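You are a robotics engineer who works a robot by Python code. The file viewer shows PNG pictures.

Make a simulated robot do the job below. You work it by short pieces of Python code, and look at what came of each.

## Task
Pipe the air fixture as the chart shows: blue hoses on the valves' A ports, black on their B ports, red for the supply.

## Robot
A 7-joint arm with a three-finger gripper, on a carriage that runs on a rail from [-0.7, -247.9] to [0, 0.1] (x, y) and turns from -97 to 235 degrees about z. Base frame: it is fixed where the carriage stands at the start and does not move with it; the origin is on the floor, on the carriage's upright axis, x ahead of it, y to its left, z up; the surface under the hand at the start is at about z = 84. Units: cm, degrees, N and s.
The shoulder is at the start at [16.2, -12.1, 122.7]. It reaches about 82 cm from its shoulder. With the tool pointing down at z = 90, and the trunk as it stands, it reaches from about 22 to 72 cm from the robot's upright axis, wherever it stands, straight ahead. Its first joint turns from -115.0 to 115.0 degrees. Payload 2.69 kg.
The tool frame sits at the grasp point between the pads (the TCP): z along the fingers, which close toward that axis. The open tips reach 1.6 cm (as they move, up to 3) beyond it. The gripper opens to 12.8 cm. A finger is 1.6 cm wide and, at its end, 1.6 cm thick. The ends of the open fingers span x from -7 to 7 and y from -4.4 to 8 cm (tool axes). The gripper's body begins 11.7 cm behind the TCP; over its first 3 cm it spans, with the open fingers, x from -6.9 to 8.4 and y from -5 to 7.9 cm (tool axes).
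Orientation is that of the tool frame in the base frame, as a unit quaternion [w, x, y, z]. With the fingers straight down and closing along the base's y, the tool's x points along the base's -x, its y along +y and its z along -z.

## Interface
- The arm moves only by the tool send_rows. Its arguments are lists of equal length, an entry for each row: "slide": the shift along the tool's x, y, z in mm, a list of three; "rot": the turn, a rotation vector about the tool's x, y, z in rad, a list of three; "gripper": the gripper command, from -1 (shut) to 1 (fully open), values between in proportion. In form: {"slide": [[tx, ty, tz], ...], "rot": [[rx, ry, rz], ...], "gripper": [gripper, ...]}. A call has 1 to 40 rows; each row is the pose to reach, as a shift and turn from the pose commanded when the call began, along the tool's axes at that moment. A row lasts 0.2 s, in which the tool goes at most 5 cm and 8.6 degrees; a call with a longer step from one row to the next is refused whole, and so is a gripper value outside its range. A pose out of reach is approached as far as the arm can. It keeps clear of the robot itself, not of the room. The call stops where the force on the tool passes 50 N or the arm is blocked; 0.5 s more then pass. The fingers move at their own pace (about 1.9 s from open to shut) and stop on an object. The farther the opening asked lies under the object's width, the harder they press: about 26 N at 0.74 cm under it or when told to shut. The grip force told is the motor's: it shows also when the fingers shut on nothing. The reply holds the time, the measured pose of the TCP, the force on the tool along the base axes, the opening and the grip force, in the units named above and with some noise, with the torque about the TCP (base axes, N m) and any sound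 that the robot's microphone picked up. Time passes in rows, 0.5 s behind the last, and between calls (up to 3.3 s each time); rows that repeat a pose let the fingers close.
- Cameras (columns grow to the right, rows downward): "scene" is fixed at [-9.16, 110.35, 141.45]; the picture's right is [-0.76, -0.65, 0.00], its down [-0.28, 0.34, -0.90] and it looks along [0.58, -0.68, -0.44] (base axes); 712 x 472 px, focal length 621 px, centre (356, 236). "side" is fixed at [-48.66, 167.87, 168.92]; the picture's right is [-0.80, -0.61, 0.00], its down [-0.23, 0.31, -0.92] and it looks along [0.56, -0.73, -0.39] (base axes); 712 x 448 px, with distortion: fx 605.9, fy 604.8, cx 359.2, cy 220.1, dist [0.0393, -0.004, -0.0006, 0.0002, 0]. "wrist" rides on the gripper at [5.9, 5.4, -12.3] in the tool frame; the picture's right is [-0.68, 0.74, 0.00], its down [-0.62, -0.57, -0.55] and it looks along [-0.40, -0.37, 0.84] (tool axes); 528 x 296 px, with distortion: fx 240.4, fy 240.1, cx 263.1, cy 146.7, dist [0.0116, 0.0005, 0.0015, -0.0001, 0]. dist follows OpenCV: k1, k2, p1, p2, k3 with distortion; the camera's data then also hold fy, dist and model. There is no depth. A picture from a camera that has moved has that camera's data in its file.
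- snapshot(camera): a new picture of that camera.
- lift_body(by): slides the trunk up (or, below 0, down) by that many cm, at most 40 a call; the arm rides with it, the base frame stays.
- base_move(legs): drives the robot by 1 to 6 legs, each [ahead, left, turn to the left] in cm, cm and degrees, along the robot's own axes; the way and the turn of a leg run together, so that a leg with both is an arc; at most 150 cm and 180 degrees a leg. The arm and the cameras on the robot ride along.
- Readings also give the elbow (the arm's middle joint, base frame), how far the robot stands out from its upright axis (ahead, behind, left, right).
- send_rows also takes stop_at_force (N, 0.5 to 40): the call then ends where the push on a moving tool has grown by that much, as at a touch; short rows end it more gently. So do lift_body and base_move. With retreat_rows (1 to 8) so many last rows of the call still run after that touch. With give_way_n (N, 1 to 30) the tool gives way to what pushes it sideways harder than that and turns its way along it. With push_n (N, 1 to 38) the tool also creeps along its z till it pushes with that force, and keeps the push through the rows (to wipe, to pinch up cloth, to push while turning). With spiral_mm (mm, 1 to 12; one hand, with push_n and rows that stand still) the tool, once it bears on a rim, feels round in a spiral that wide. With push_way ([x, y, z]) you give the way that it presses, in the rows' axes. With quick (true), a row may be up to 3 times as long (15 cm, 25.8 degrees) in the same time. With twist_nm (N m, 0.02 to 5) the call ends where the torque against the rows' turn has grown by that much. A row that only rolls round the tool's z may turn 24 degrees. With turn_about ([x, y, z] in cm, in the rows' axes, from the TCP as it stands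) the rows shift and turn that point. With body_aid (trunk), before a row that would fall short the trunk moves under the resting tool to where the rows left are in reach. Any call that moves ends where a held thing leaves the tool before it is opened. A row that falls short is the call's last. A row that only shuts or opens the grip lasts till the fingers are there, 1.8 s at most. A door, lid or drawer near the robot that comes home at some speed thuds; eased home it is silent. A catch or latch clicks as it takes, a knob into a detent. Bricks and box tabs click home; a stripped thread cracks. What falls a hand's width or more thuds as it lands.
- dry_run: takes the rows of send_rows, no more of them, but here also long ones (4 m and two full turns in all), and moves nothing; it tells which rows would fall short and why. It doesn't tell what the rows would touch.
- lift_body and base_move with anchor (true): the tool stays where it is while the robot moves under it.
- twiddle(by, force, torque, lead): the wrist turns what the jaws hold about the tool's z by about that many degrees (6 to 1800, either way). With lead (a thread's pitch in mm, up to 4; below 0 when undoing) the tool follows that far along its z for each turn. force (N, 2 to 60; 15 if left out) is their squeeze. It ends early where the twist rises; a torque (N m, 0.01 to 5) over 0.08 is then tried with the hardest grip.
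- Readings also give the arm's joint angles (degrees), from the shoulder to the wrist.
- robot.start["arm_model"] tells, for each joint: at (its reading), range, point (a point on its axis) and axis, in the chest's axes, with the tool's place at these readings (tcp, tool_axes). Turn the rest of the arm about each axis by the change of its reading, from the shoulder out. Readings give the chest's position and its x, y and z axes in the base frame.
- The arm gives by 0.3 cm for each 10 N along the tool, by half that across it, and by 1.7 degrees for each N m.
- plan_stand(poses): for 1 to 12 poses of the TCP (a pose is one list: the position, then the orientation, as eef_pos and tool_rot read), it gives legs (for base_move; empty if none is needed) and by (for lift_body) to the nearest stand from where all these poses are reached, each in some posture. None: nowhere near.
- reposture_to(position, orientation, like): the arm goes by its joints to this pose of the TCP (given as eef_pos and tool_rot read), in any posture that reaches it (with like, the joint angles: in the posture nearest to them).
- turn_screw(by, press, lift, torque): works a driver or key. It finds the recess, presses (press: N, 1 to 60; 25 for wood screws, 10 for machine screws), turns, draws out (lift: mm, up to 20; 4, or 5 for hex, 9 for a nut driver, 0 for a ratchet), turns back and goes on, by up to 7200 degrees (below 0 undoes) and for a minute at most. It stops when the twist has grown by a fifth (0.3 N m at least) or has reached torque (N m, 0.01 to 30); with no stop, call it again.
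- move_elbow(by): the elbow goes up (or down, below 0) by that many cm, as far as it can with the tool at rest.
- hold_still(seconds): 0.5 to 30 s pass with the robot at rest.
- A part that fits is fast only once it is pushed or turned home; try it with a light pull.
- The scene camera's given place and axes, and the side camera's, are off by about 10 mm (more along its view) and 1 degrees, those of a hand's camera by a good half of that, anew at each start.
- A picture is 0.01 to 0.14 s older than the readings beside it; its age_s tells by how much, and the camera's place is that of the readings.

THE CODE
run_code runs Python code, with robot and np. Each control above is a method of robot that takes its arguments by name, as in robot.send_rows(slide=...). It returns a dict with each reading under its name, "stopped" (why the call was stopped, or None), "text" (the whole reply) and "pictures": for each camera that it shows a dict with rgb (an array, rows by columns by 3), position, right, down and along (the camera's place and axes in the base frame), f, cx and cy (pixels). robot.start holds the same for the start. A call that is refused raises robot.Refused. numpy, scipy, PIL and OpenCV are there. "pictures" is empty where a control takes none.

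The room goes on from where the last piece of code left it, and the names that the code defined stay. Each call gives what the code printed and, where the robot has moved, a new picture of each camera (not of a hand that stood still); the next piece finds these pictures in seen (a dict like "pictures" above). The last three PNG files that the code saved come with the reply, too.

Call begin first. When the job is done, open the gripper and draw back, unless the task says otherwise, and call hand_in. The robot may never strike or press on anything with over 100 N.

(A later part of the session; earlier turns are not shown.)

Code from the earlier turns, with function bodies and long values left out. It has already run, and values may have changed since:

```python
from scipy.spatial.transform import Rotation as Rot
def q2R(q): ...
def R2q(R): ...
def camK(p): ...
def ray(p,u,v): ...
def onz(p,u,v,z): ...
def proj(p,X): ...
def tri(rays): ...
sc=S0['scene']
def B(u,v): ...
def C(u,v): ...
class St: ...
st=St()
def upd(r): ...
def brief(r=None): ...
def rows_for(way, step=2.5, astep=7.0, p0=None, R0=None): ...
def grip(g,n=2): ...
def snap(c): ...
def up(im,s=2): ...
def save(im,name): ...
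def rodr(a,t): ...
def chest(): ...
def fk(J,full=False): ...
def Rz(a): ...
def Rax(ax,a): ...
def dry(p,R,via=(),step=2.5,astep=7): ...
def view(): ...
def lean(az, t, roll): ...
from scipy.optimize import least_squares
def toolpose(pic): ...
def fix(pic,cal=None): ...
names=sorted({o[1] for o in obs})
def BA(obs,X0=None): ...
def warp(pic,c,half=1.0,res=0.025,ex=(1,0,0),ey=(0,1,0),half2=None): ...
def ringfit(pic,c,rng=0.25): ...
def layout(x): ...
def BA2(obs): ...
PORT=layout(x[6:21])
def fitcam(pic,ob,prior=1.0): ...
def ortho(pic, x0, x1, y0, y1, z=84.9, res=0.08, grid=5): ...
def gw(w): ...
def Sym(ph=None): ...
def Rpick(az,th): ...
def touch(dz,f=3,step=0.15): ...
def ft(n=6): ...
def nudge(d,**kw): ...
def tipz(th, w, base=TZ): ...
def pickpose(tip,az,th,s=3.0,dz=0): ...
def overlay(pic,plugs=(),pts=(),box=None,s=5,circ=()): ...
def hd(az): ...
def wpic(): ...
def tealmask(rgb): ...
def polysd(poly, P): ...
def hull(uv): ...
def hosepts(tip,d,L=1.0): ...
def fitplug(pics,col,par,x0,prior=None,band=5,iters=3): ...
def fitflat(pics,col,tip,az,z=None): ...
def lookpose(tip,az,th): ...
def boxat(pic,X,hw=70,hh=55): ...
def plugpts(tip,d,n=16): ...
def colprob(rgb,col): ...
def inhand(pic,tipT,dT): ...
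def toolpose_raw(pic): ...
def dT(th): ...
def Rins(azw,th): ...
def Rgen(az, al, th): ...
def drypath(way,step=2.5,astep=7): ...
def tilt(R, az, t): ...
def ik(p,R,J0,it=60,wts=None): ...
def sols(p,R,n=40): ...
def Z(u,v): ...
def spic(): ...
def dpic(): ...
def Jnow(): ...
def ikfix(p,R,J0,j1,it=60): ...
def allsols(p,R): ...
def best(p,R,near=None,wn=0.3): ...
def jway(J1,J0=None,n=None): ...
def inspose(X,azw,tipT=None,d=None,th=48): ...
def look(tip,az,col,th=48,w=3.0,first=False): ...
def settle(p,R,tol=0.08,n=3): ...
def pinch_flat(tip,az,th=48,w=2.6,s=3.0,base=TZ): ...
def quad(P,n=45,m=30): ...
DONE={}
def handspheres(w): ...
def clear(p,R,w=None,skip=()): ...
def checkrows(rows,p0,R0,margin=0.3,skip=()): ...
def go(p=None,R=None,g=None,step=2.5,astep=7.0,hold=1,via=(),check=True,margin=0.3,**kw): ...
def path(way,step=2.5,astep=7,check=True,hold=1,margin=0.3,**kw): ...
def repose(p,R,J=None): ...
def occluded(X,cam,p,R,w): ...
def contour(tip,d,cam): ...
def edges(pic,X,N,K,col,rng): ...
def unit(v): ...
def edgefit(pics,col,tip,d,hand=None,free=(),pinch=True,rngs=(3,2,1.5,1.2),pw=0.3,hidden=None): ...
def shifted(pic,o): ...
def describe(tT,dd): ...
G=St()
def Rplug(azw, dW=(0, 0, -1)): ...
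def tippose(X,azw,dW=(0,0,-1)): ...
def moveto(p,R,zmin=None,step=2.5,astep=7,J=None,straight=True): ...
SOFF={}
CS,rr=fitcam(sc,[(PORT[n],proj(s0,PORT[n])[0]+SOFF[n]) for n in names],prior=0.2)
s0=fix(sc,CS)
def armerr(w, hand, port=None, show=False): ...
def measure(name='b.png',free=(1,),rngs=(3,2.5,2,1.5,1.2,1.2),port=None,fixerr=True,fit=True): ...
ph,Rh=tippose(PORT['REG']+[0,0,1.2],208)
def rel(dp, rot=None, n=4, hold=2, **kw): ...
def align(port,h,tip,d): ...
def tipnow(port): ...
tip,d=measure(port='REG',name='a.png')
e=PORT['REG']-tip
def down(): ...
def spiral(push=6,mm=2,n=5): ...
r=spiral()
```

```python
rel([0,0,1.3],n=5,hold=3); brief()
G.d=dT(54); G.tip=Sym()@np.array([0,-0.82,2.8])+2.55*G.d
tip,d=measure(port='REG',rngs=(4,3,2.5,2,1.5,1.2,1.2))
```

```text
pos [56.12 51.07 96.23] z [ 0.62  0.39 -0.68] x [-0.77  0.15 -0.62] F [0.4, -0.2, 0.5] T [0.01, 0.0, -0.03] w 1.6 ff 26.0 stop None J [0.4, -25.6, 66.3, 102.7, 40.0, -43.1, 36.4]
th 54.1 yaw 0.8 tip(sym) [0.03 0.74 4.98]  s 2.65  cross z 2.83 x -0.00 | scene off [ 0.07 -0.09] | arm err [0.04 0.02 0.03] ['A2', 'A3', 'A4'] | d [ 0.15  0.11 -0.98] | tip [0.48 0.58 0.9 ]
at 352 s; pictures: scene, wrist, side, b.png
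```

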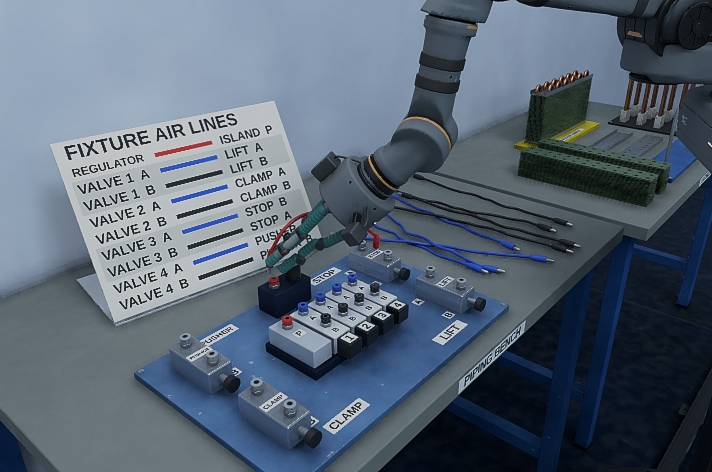

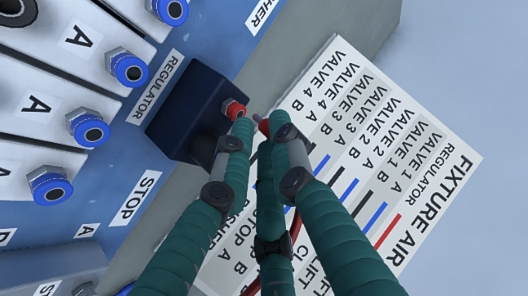

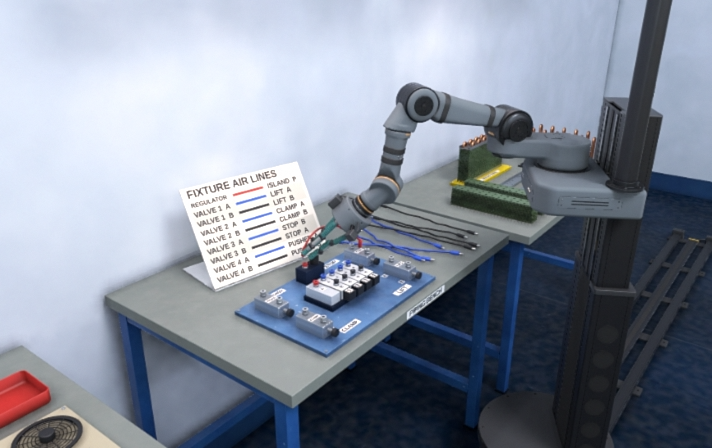

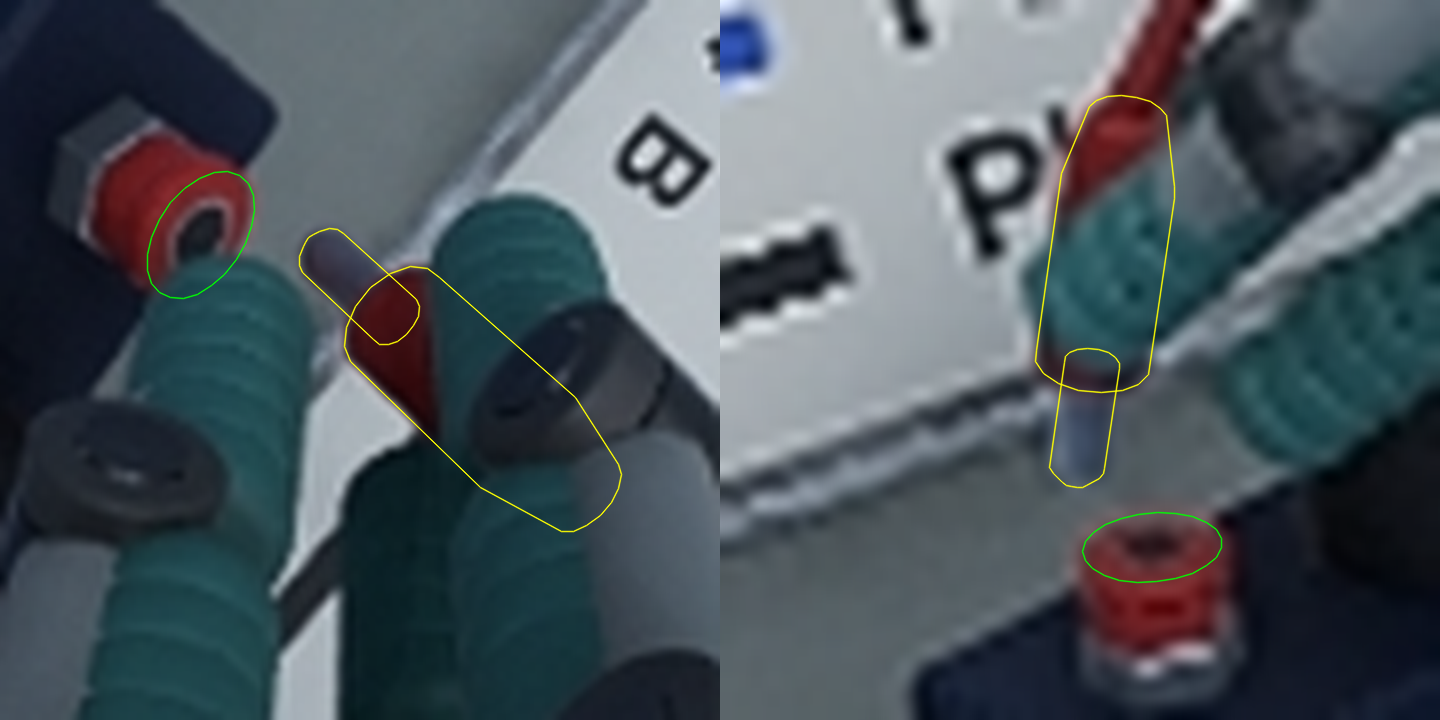

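```python
align('REG',1.1,tip,d); brief(); upd(robot.hold_still(seconds=0.5))
tip,d=measure(port='REG',name='a.png')
def where(port,n=1):
    w=wpic();p,R=toolpose_raw(w);t,used=armerr(w,(p,R,st.r['width']),port);G.t=t;G.w=w;G.p=p;G.R=R
    return p+t+R@G.tip-PORT[port]
e=where('REG'); print(e)
for k in range(4):
    h=max(0.25,e[2]-0.5)
    rel([-e[0],-e[1],h-e[2]],n=2,hold=3); e=where('REG'); print(e,G.t,st.r.get('mean force'))
measure(port='REG',fit=False)
```

```text
pos [56.28 51.08 96.9 ] z [ 0.5   0.3  -0.81] x [-0.86  0.09 -0.5 ] F [-0.4, -0.1, 0.0] T [0.01, 0.0, 0.03] w 1.6 ff 26.2 stop None J [-7.6, -12.3, 61.2, 96.8, 48.0, -19.0, 10.0]
th 53.4 yaw 0.3 tip(sym) [0.01 0.75 4.96]  s 2.64  cross z 2.85 x 0.00 | scene off [ 0.22 -0.19] | arm err [-0.02 -0.05  0.02] ['A2', 'A3', 'A4', 'REG'] | d [-0.02 -0.   -1.  ] | tip [-0.12  0.    1.08]
[-0.12  0.    1.08]
[ 0.02 -0.02  0.56] [-0.02  0.02  0.09] [0.22, 0.09, -0.21]
[0.05 0.02 0.24] [0.07 0.11 0.04] [0.36, 0.16, -0.12]
[0.04 0.01 0.24] [0.07 0.12 0.04] [0.08, 0.15, -0.24]
[-0.02 -0.02  0.34] [-0.07  0.11 -0.05] [-0.03, -0.12, -0.14]
th 53.4 yaw 0.3 tip(sym) [0.01 0.75 4.96]  s 2.64  cross z 2.85 x 0.00 | scene off [0. 0.] | arm err [-0.07  0.1  -0.05] ['A2', 'A3', 'A4', 'REG'] | d [-0.02 -0.   -1.  ] | tip [-0.02 -0.02  0.34]
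at 365 s; pictures: scene, wrist, side, a.png, b.png
```

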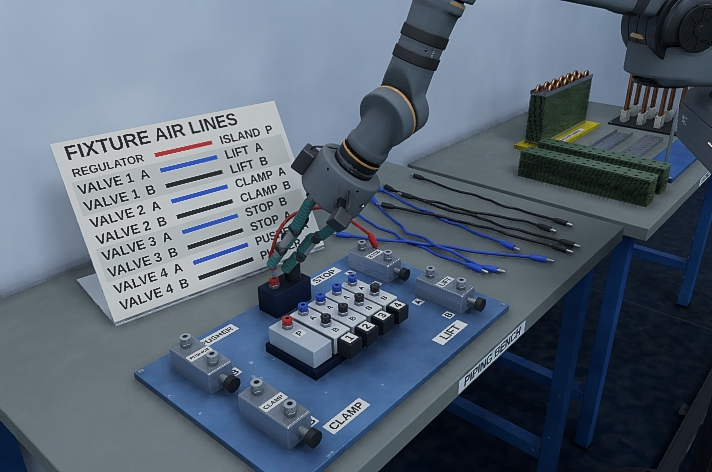

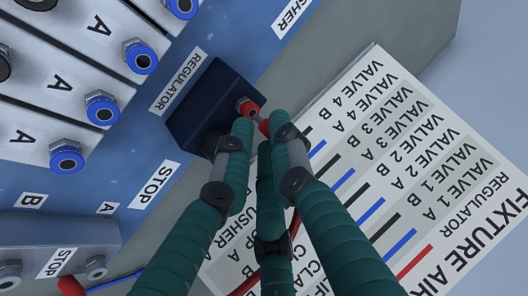

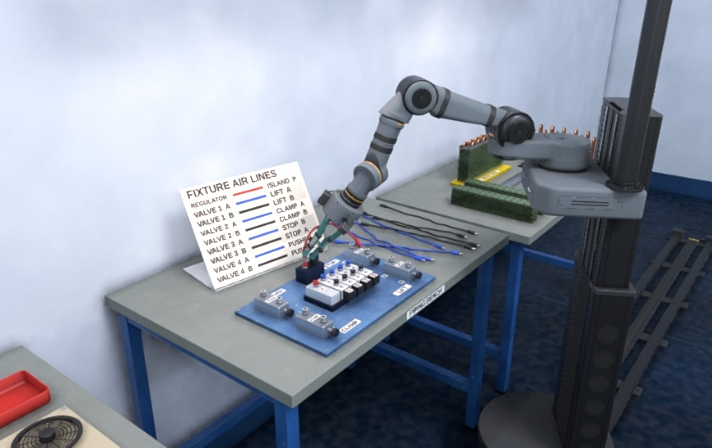

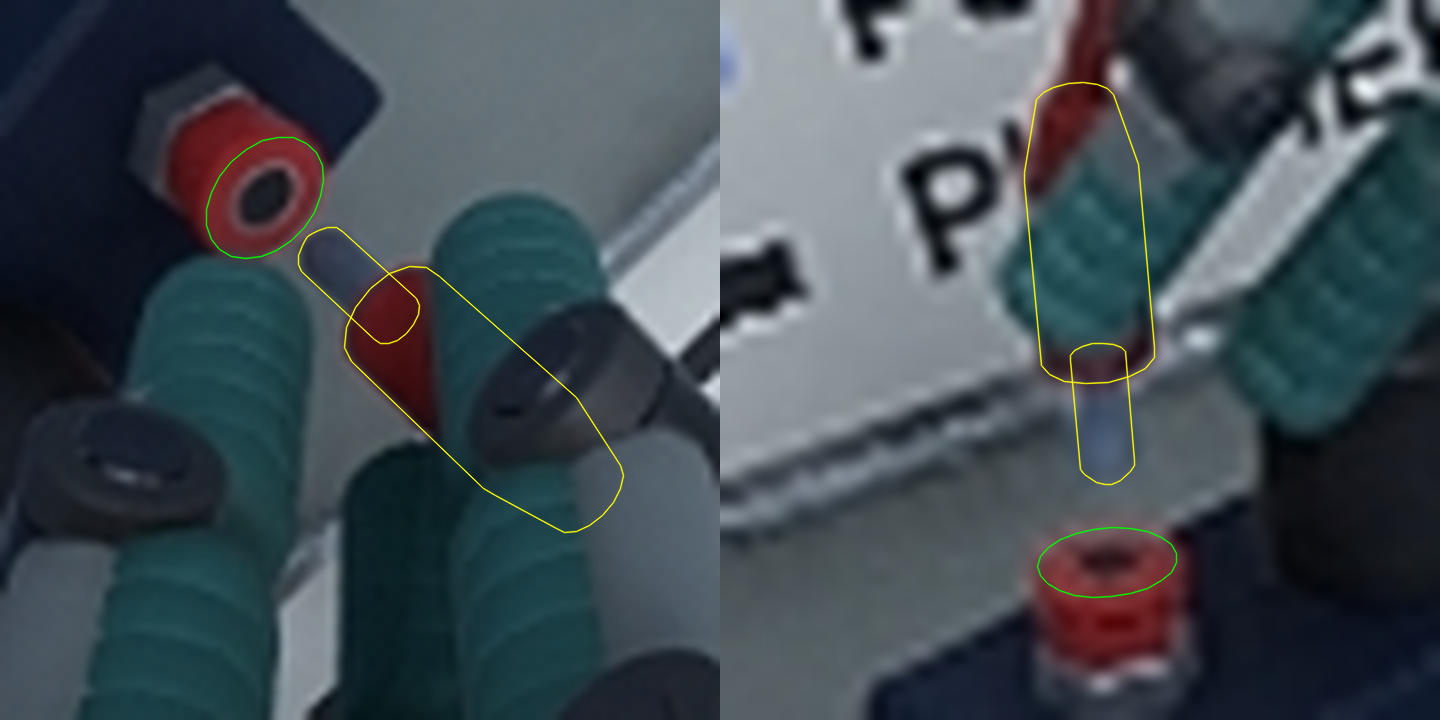

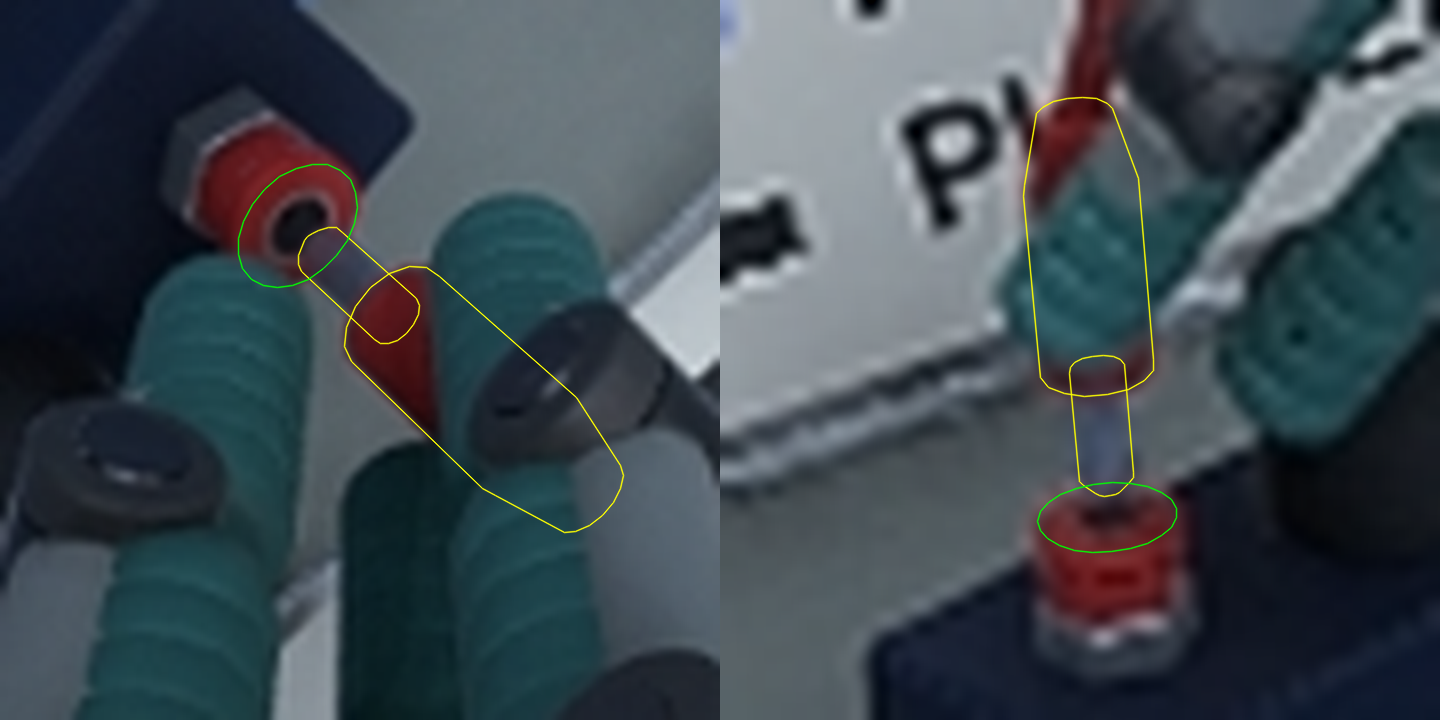

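```python
for k in range(9):
    rel([-e[0]*0.7,-e[1]*0.7,-0.2] if e[2]>-0.2 else [0,0,-0.2],n=2,hold=3); e=where('REG'); F=np.array(st.r['mean force']); print(e,F,[l for l in st.r['text'].split('\n') if 'sound' in l or 'heard' in l])
    if F[2]>3.5: break
measure(port='REG',fit=False)
```

```text
[-0.02  0.01  0.13] [ 0.38  0.35 -0.26] []
[-0.01  0.01 -0.04] [-0.11  0.53 -0.01] []
[-0.01 -0.01 -0.3 ] [-0.36 -0.18 -0.01] []
[-0.02  0.01 -0.38] [ 0.17 -0.65  1.59] []
[-0.   -0.01 -0.51] [ 0.27 -0.12  3.84] []
th 53.4 yaw 0.3 tip(sym) [0.01 0.75 4.96]  s 2.64  cross z 2.85 x 0.00 | scene off [0. 0.] | arm err [0.04 0.06 0.06] ['A2', 'A3', 'A4'] | d [-0.01  0.   -1.  ] | tip [-0.   -0.01 -0.51]
at 374 s; pictures: scene, wrist, side, b.png
```

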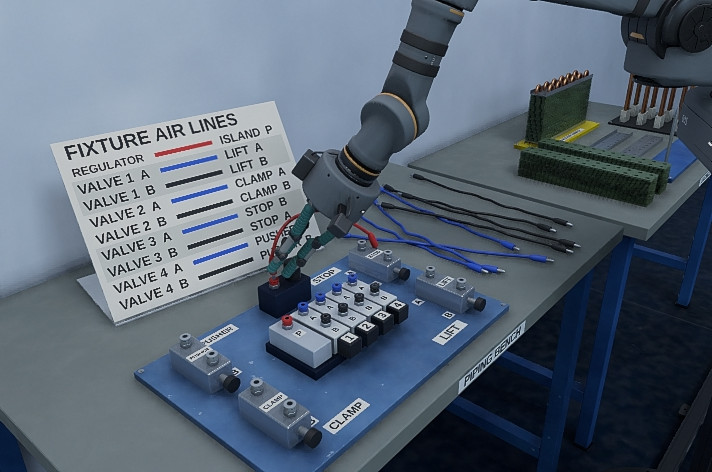

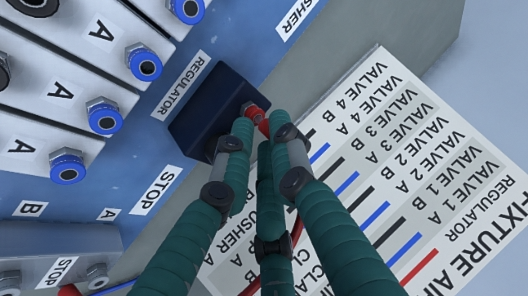

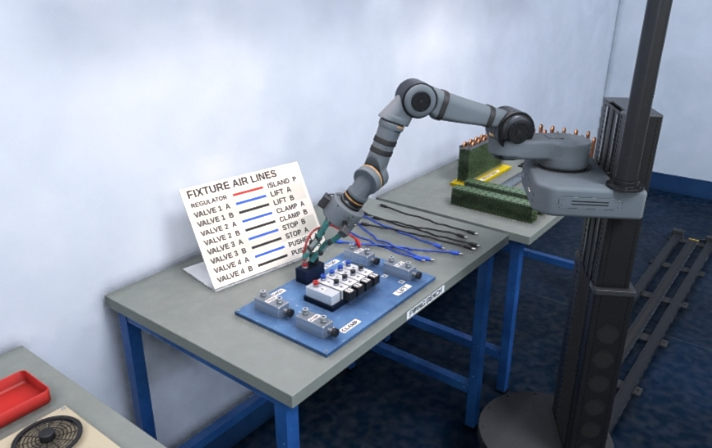

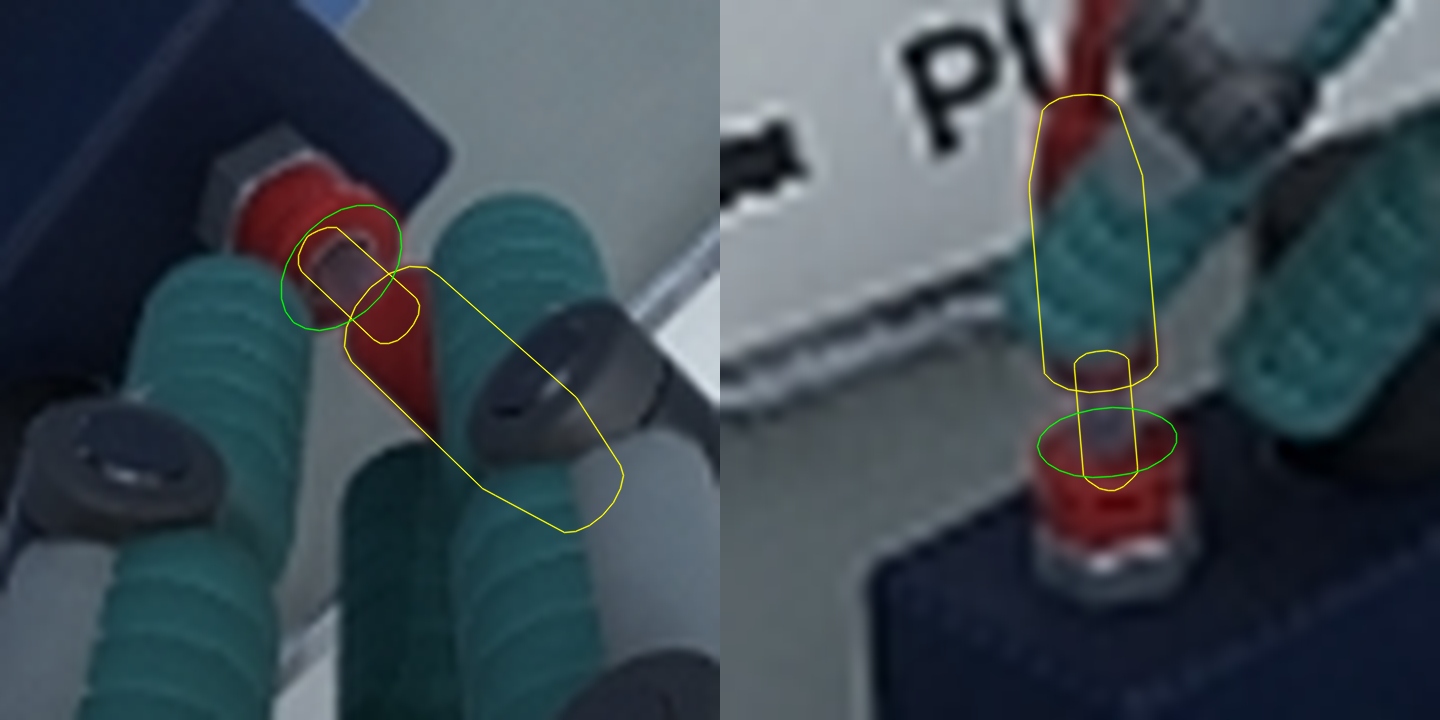

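```python
KNOWN=('time_s','eef_pos','tool_rot','wrist_force','mean force','torque','width','finger_force','joint angles','elbow','joints allow','trunk travel','robot x','stands out','chest')
def extra(): return [l for l in st.r['text'].split('\n') if not l.startswith(KNOWN)]
for k in range(12):
    rel([0,0,-0.2],n=1,hold=2); e=where('REG'); F=np.array(st.r['mean force']); print(e,F,st.r['width'],extra())
    if F[2]>20 or e[2]<-1.65: break
measure(port='REG',fit=False)
```

```text
[-0.02  0.   -0.76] [0.02 0.12 3.71] 1.6 []
[-0.02  0.01 -0.85] [ 0.27 -0.39  4.27] 1.6 []
[-0.01 -0.   -0.9 ] [ 0.01 -0.88  6.77] 1.6 []
[-0.01 -0.01 -0.95] [-1.32 -1.64  8.59] 1.6 []
[-0.01 -0.01 -0.99] [-1.56 -1.83 11.35] 1.6 []
[ 0.01  0.04 -1.03] [-1.41 -2.3  13.85] 1.6 []
[ 0.08  0.09 -1.12] [-1.21 -3.08 15.89] 1.6 []
[ 0.05  0.06 -1.5 ] [-0.76 -2.07 12.36] 1.6 ['heard: snap']
[ 0.06  0.06 -1.5 ] [-2.78 -3.11 15.34] 1.6 []
[ 0.07  0.07 -1.57] [-2.38 -2.96 17.78] 1.6 []
[ 0.1   0.09 -1.72] [-2.05 -2.85 17.75] 1.6 []
th 53.4 yaw 0.3 tip(sym) [0.01 0.75 4.96]  s 2.64  cross z 2.85 x 0.00 | scene off [0. 0.] | arm err [ 0.   -0.01 -0.06] ['A1', 'A2', 'A3', 'A4'] | d [ 0.    0.01 -1.  ] | tip [ 0.1   0.09 -1.72]
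at 382 s; pictures: scene, wrist, side, b.png
```

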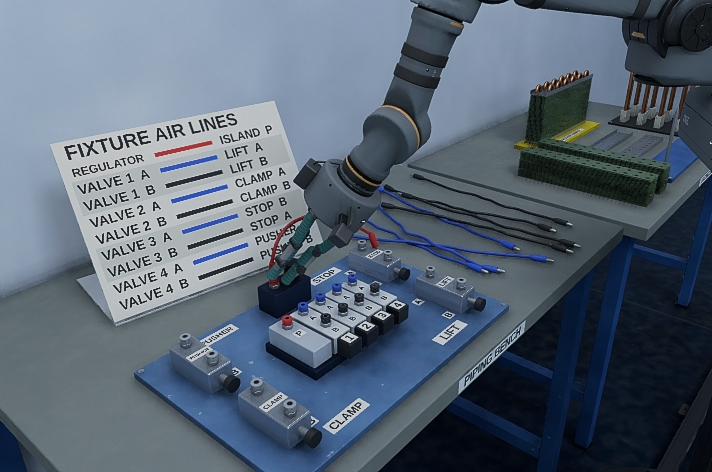

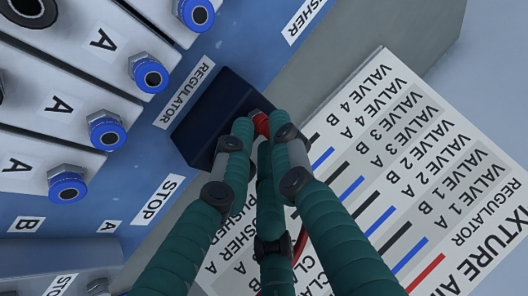

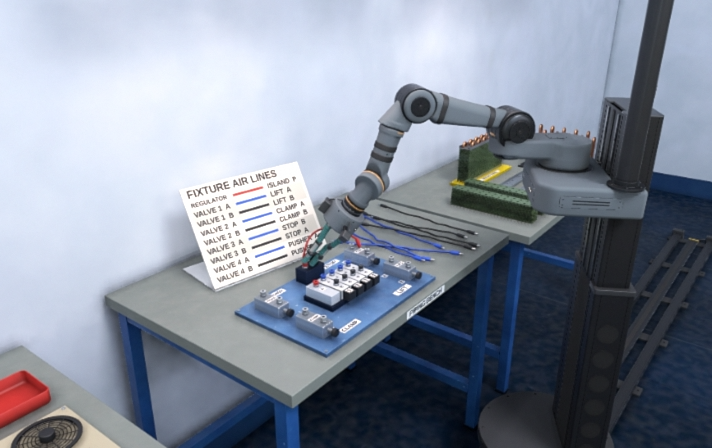

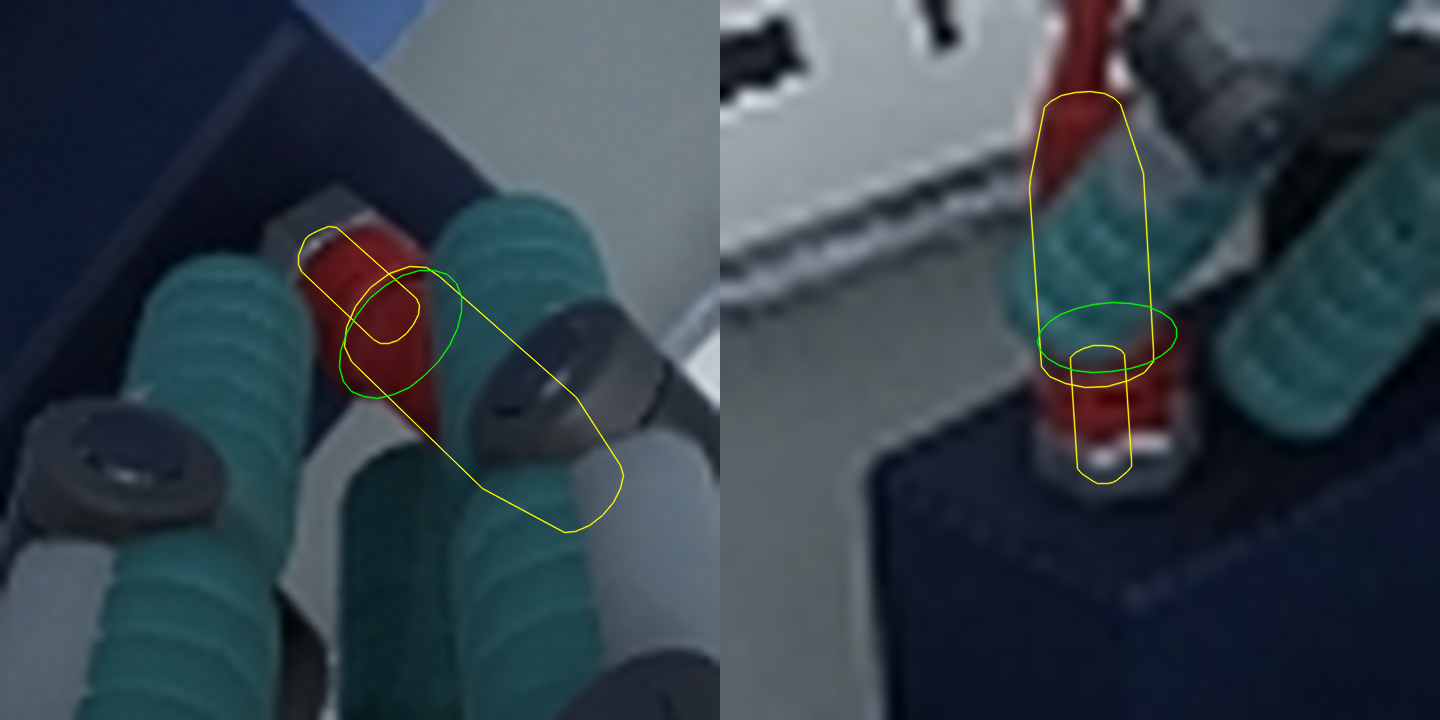

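```python
def pulltest(port,target=4.5):
    F=np.array(st.r['mean force']); z0=None
    rel([0,0,F[2]*0.045],n=3,hold=3); F=np.array(st.r['mean force']); e0=where(port); print('unloaded',e0,F)
    for k in range(6):
        rel([0,0,0.12],n=1,hold=3); F=np.array(st.r['mean force'])
        if F[2]<-target: break
    e=where(port); print('pull',e,F,extra())
    ok=F[2]<-target and e[2]-e0[2]<0.3
    rel([0,0,F[2]*0.05],n=2,hold=2); return ok
def release(port,w=2.5,back=6):
    DONE[port]=G.col
    grip(gw(w),3); print('open',st.r['width'],st.r.get('mean force'),extra())
    go(st.p-back*st.R[:,2],step=1,check=False); brief()
ok=pulltest('REG'); print(ok)
if ok:
    release('REG'); go(st.p+[0,0,6],step=1.5)
    s=spic(); save(up(s['rgb'][170:330,240:440],6),'a.png')
```

```text
unloaded [ 0.07  0.05 -1.77] [0.96 0.15 5.16]
pull [ 0.02  0.02 -1.76] [-0.25  0.11 -7.34] []
True
open 2.48 [-0.66, -0.11, -0.35] []
pos [53.36 49.23 98.89] z [ 0.5   0.3  -0.81] x [-0.86  0.09 -0.5 ] F [-0.7, 0.2, -0.5] T [0.03, 0.01, 0.02] w 2.48 ff 0.1 stop None J [-4.2, -19.0, 55.0, 108.0, 44.6, -24.7, 19.9]
at 393 s; pictures: scene, wrist, side, a.png
```

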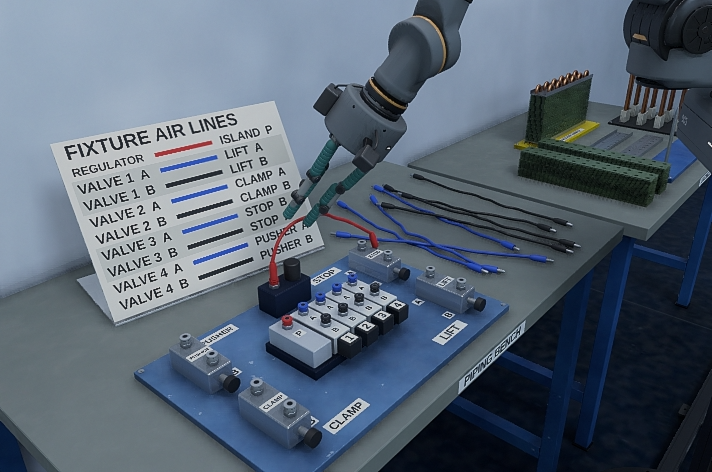

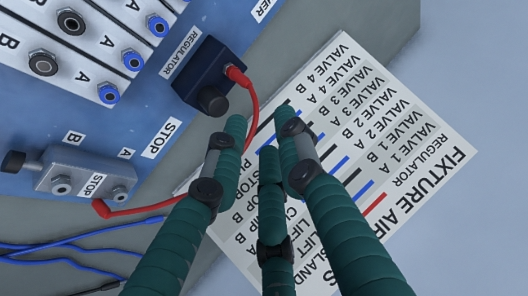

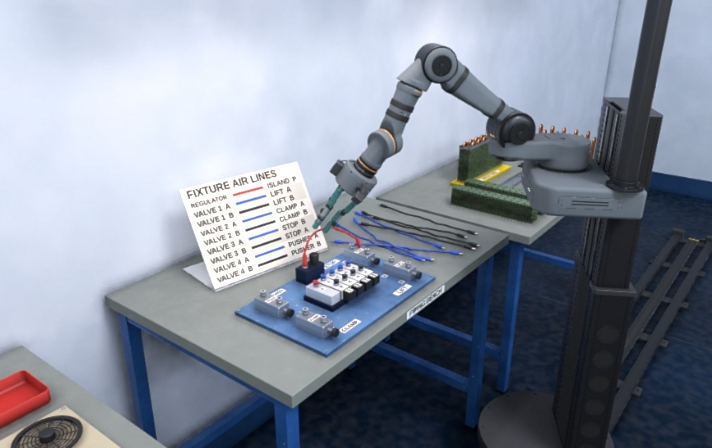

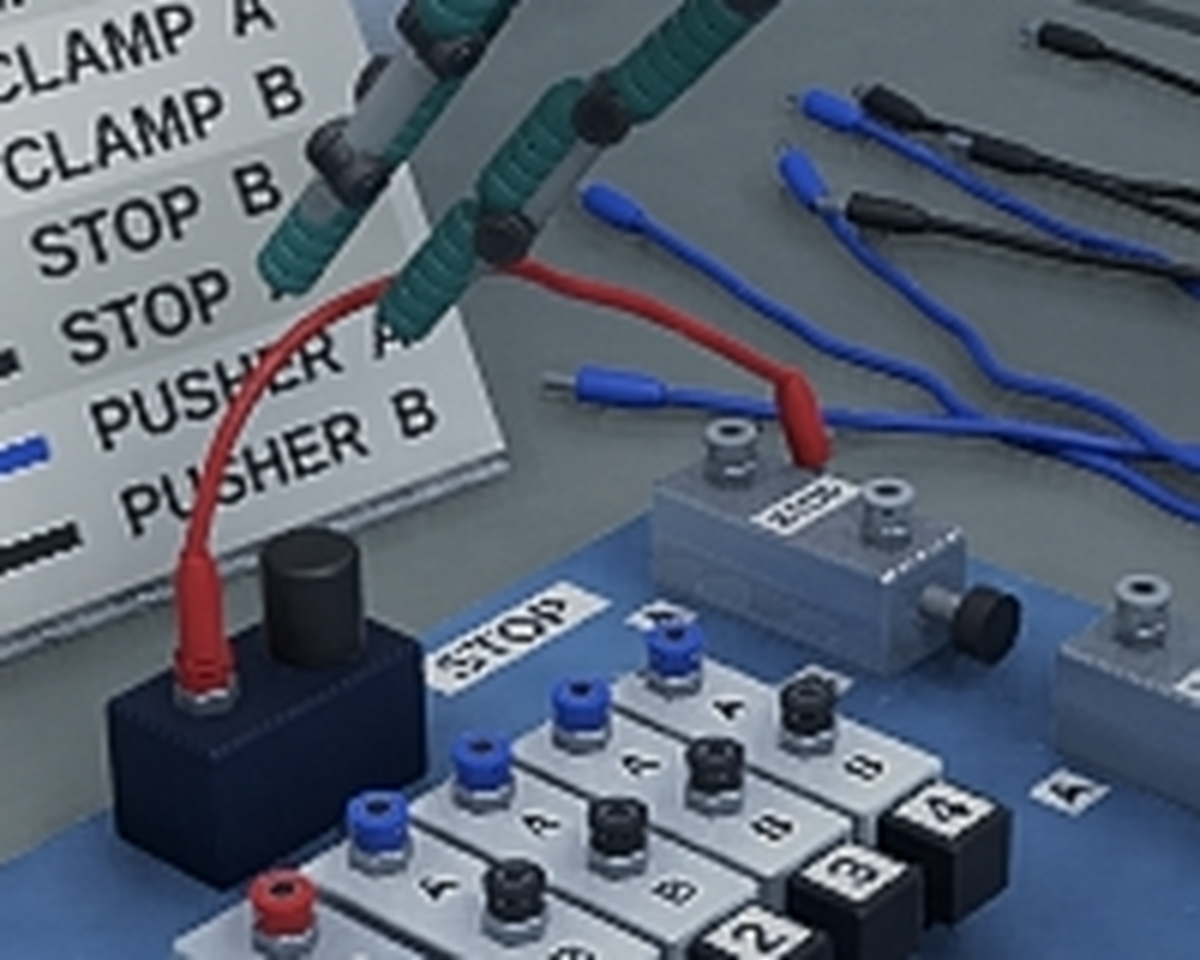

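```python
w=wpic()
def Sx(u,v,x0,y0,sc_): return (x0+(u+.5)/sc_-.5,y0+(v+.5)/sc_-.5)
a=tri([ray(s,*Sx(793,375,240,170,6)),ray(w,107,215)]);b=tri([ray(s,*Sx(813,470,240,170,6)),ray(w,96,200)]);print(a,b)
d=unit(b[0]-a[0]);tip=a[0]+4.45*d;print(tip,d)
def graspR(d,side,th=50):
    # tool z at 90-th from the plug's axis, the wrist toward 'side' (a world vector)
    d=unit(d);h=unit(np.array(side)-(np.array(side)@d)*d);t=np.radians(th)
    z=d*np.sin(t)-h*np.cos(t);y=d*np.cos(t)+h*np.sin(t)
    return np.array([np.cross(y,z),y,z]).T@Sym().T
PIN2=Sym()@np.array([0,-0.82,2.45])
def grasppose(tip,d,side,th=50,s=3.15,pin=None):
    R=graspR(d,side,th); return np.array(tip)-s*unit(d)-R@(PIN2 if pin is None else pin),R
for azs in (200,230,260,290):
    p,R=grasppose(tip,d,hd(azs)); print(azs,p,R[:,2],clear(p,R,2.8)[:3],best(p,R))
save(np.hstack([overlay(w,[(tip,d)],box=boxat(w,tip-2*d,40,40),s=8),overlay(s,[(tip,d)],box=boxat(s,tip-2*d,32,32),s=10)]),'a.png')
```

```text
(array([55.79, 30.84, 92.14]), [0.10629667561968968, 0.10629667561969477]) (array([55.86, 29.66, 88.46]), [0.04406859355997133, 0.04406859355997349])
[55.88 29.49 87.9 ] [ 0.02 -0.31 -0.95]
200 [53.71 30.16 92.37] [ 0.62 -0.03 -0.78] [(0.28, 'SA'), (0.34, 'cylS'), (1.58, 'SB')] [-45.    50.11  65.65 116.99  39.12 -47.52  16.11]
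230 [54.33 29.28 92.66] [ 0.44  0.23 -0.87] [(1.0, 'cylS'), (1.12, 'SA'), (1.7, 'SB')] [-15.    26.61  59.7  127.27   4.12 -42.54  13.51]
260 [55.38 28.8  92.84] [ 0.13  0.37 -0.92] [(0.58, 'SA'), (1.26, 'cylS'), (1.57, 'SB')] [ 75.   -81.57  69.34  76.58  35.71  21.75 -56.79]
290 [56.57 28.9  92.83] [-0.21  0.34 -0.92] [(-0.22, 'SA'), (1.23, 'cylS'), (2.12, 'SB')] [   0.     19.43   70.27   74.35   14.86   56.43 -105.52]
at 393 s; pictures: a.png
```

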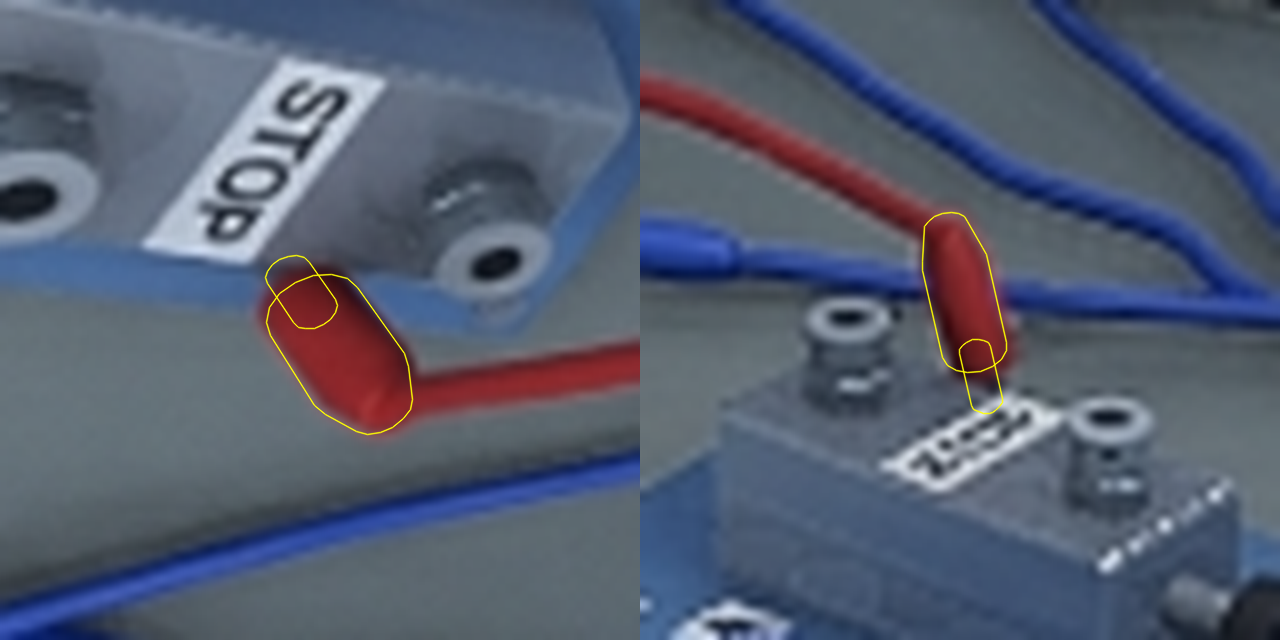

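```python
def hpic():
    w=wpic();p,R=toolpose_raw(w);w['hand']=(p,R,st.r['width']);return w
def fitfree(pics,col,tip,d,name='a.png',free=(),colfit=True):
    tip=np.array(tip,float);d=unit(d)
    if colfit:
        a=unit(np.cross(d,[0.3,0.2,0.9] if abs(d[2])<0.8 else [1,0,0]));b=np.cross(d,a);c=tip-3*d
        def par(x):
            dd=unit(d+0.3*(x[3]*a+x[4]*b)); return c+x[:3]+3*dd,dd
        x,e=fitplug(pics,col,par,np.zeros(5),prior=0.5,band=4); tip,d=par(x)
    tip,d,offs=edgefit(pics,col,tip,d,free=free,pinch=False,rngs=(2,1.5,1.2),pw=1.0)
    print('plug',tip,d,'incl %.0f az %.0f'%(np.degrees(np.arcsin(-d[2])),np.degrees(np.arctan2(d[1],d[0]))))
    ims=[]
    for q in pics:
        big=q['f']<300; ims.append(overlay(q,[(tip,d)],box=boxat(q,tip-2.3*d,*((48,48) if big else (24,24))),s=6 if big else 12))
    save(np.hstack(ims),name); return tip,d
pg,Rg=grasppose(tip,d,hd(235))
st.g=gw(3.5)
ps=pg-6*Rg[:,2]
path([(st.p+[-2,-8,4],st.R),(ps+[0,0,6],Rg),(ps,Rg)],hold=3); brief()
w2=hpic(); s=spic()
tip,d=fitfree([w2,w,s],'red',tip,d)
```

```text
pos [52.25 27.69 97.8 ] z [ 0.4   0.26 -0.88] x [-0.79 -0.4  -0.47] F [-0.2, -0.4, -0.6] T [-0.04, 0.01, 0.0] w 3.49 ff 0.0 stop None J [21.8, -27.7, 47.2, 136.6, 12.5, -37.0, 15.2]
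plug [55.61 29.42 87.45] [-0.14 -0.23 -0.96] incl 74 az -121
at 396 s; pictures: scene, wrist, side, a.png
```

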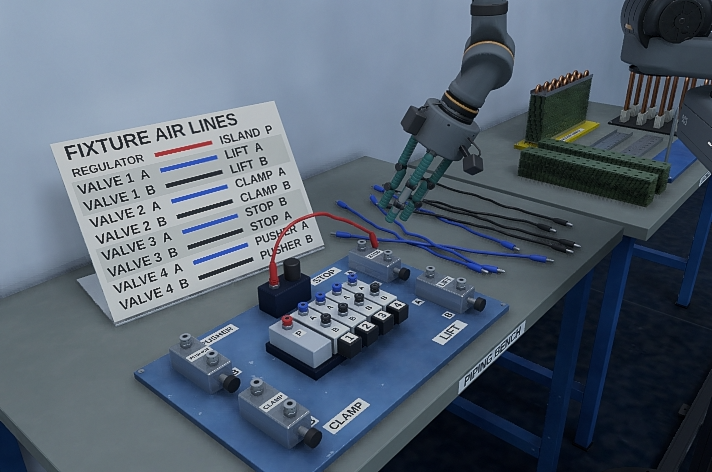

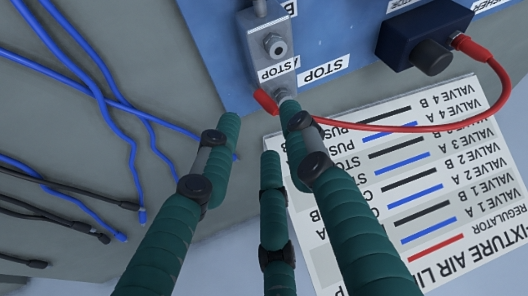

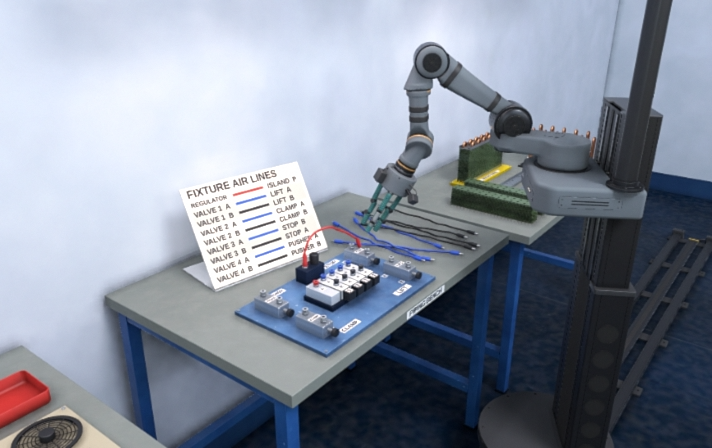

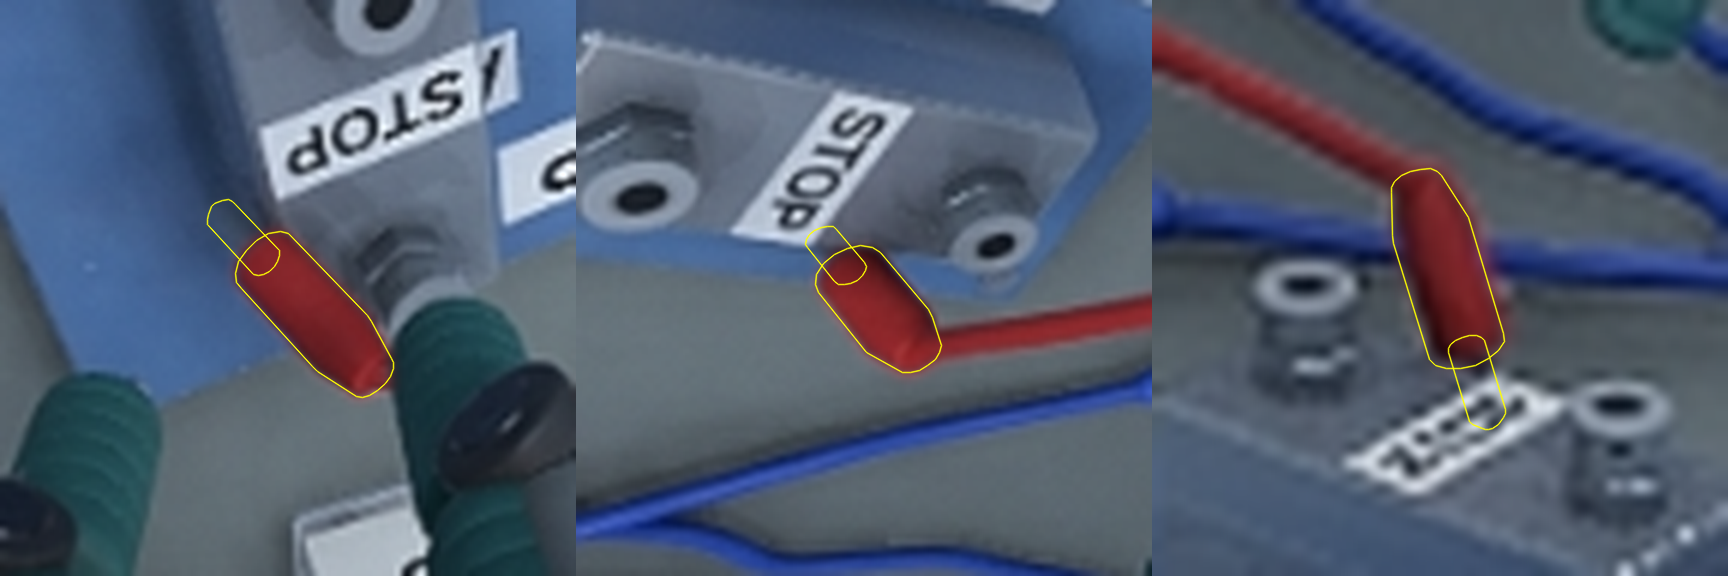

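```python
save(np.hstack([overlay(w2,box=boxat(w2,tip-2.3*d,32,32),s=10),overlay(s,box=boxat(s,tip-2.3*d,20,20),s=16)]),'a.png')
for azs in (220,235,250):
    p,R=grasppose(tip,d,hd(azs)); print(azs,p,R[:,2],clear(p,R,2.8)[:3])
```

```text
220 [54.59 29.14 92.34] [ 0.38  0.21 -0.9 ] [(0.6, 'SA'), (0.81, 'cylS'), (2.17, 'SB')]
235 [55.03 28.73 92.38] [ 0.25  0.33 -0.91] [(0.95, 'cylS'), (1.03, 'SA'), (2.01, 'SB')]
250 [55.56 28.46 92.36] [ 0.09  0.41 -0.91] [(0.94, 'SA'), (0.96, 'cylS'), (1.89, 'SB')]
at 396 s; pictures: a.png
```

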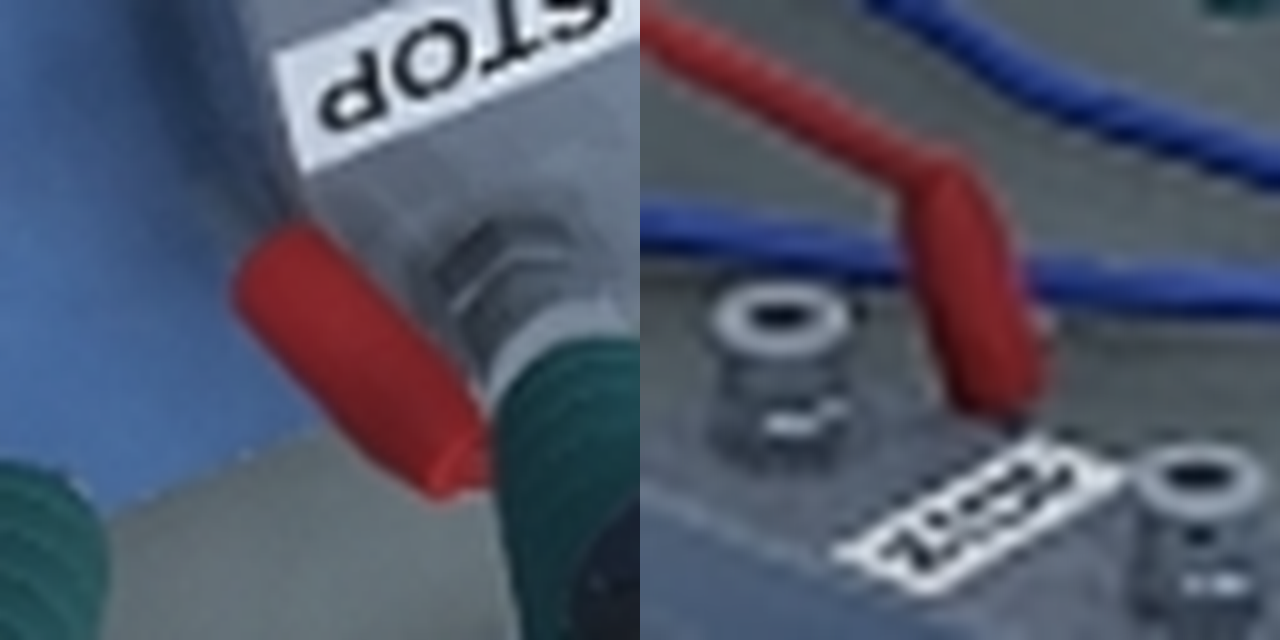

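```python
def grasp(tip,d,side,col,th=50,s=3.15,w=3.0,pin=None,margin=0.15):
    pin=PIN2 if pin is None else pin
    pg,Rg=grasppose(tip,d,side,th,s,pin)
    go(pg-3*Rg[:,2],Rg,g=gw(w),step=1.5,margin=margin)
    r=go(pg,Rg,step=0.5,stop_at_force=3,hold=1,margin=margin)
    if r['stopped']: return False
    settle(pg,Rg,tol=0.1,n=2)
    w1=hpic()
    grip(-1,3); brief()
    G.d=dT(th);G.tip=pin+s*G.d;G.col=col
    w2=hpic()
    save(np.hstack([overlay(w1,[(tip,d)],box=(215,85,305,175),s=7),overlay(w2,[inhand(w2,G.tip,G.d)],box=(215,85,305,175),s=7)]),'a.png')
    return 1.45<st.r['width']<1.8
ok=grasp(tip,d,hd(240),'red'); print(ok)
if ok:
    go(st.p+[0,1,7],step=1); brief(); measure()
```

```text
pos [55.23 28.69 92.37] z [ 0.2   0.36 -0.91] x [-0.83 -0.43 -0.35] F [-0.4, 0.2, 0.5] T [0.03, -0.01, -0.03] w 1.61 ff 25.3 stop None J [26.5, -22.9, 59.3, 115.1, -37.2, -23.1, 46.4]
True
pos [55.07 29.59 99.2 ] z [ 0.2   0.36 -0.91] x [-0.83 -0.43 -0.35] F [-0.2, 0.2, 1.6] T [-0.02, 0.0, 0.02] w 1.61 ff 26.1 stop None J [22.8, -19.1, 46.0, 119.6, -61.9, -17.0, 69.1]
th 51.0 yaw 2.7 tip(sym) [0.13 1.25 4.73]  s 3.30  cross z 2.16 x -0.03 | scene off [ 0.34 -0.08] | arm err [0. 0. 0.] [] | d [-0.09 -0.24 -0.97] | tip [55.62 30.4  94.52]
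at 404 s; pictures: scene, wrist, side, a.png, b.png
```

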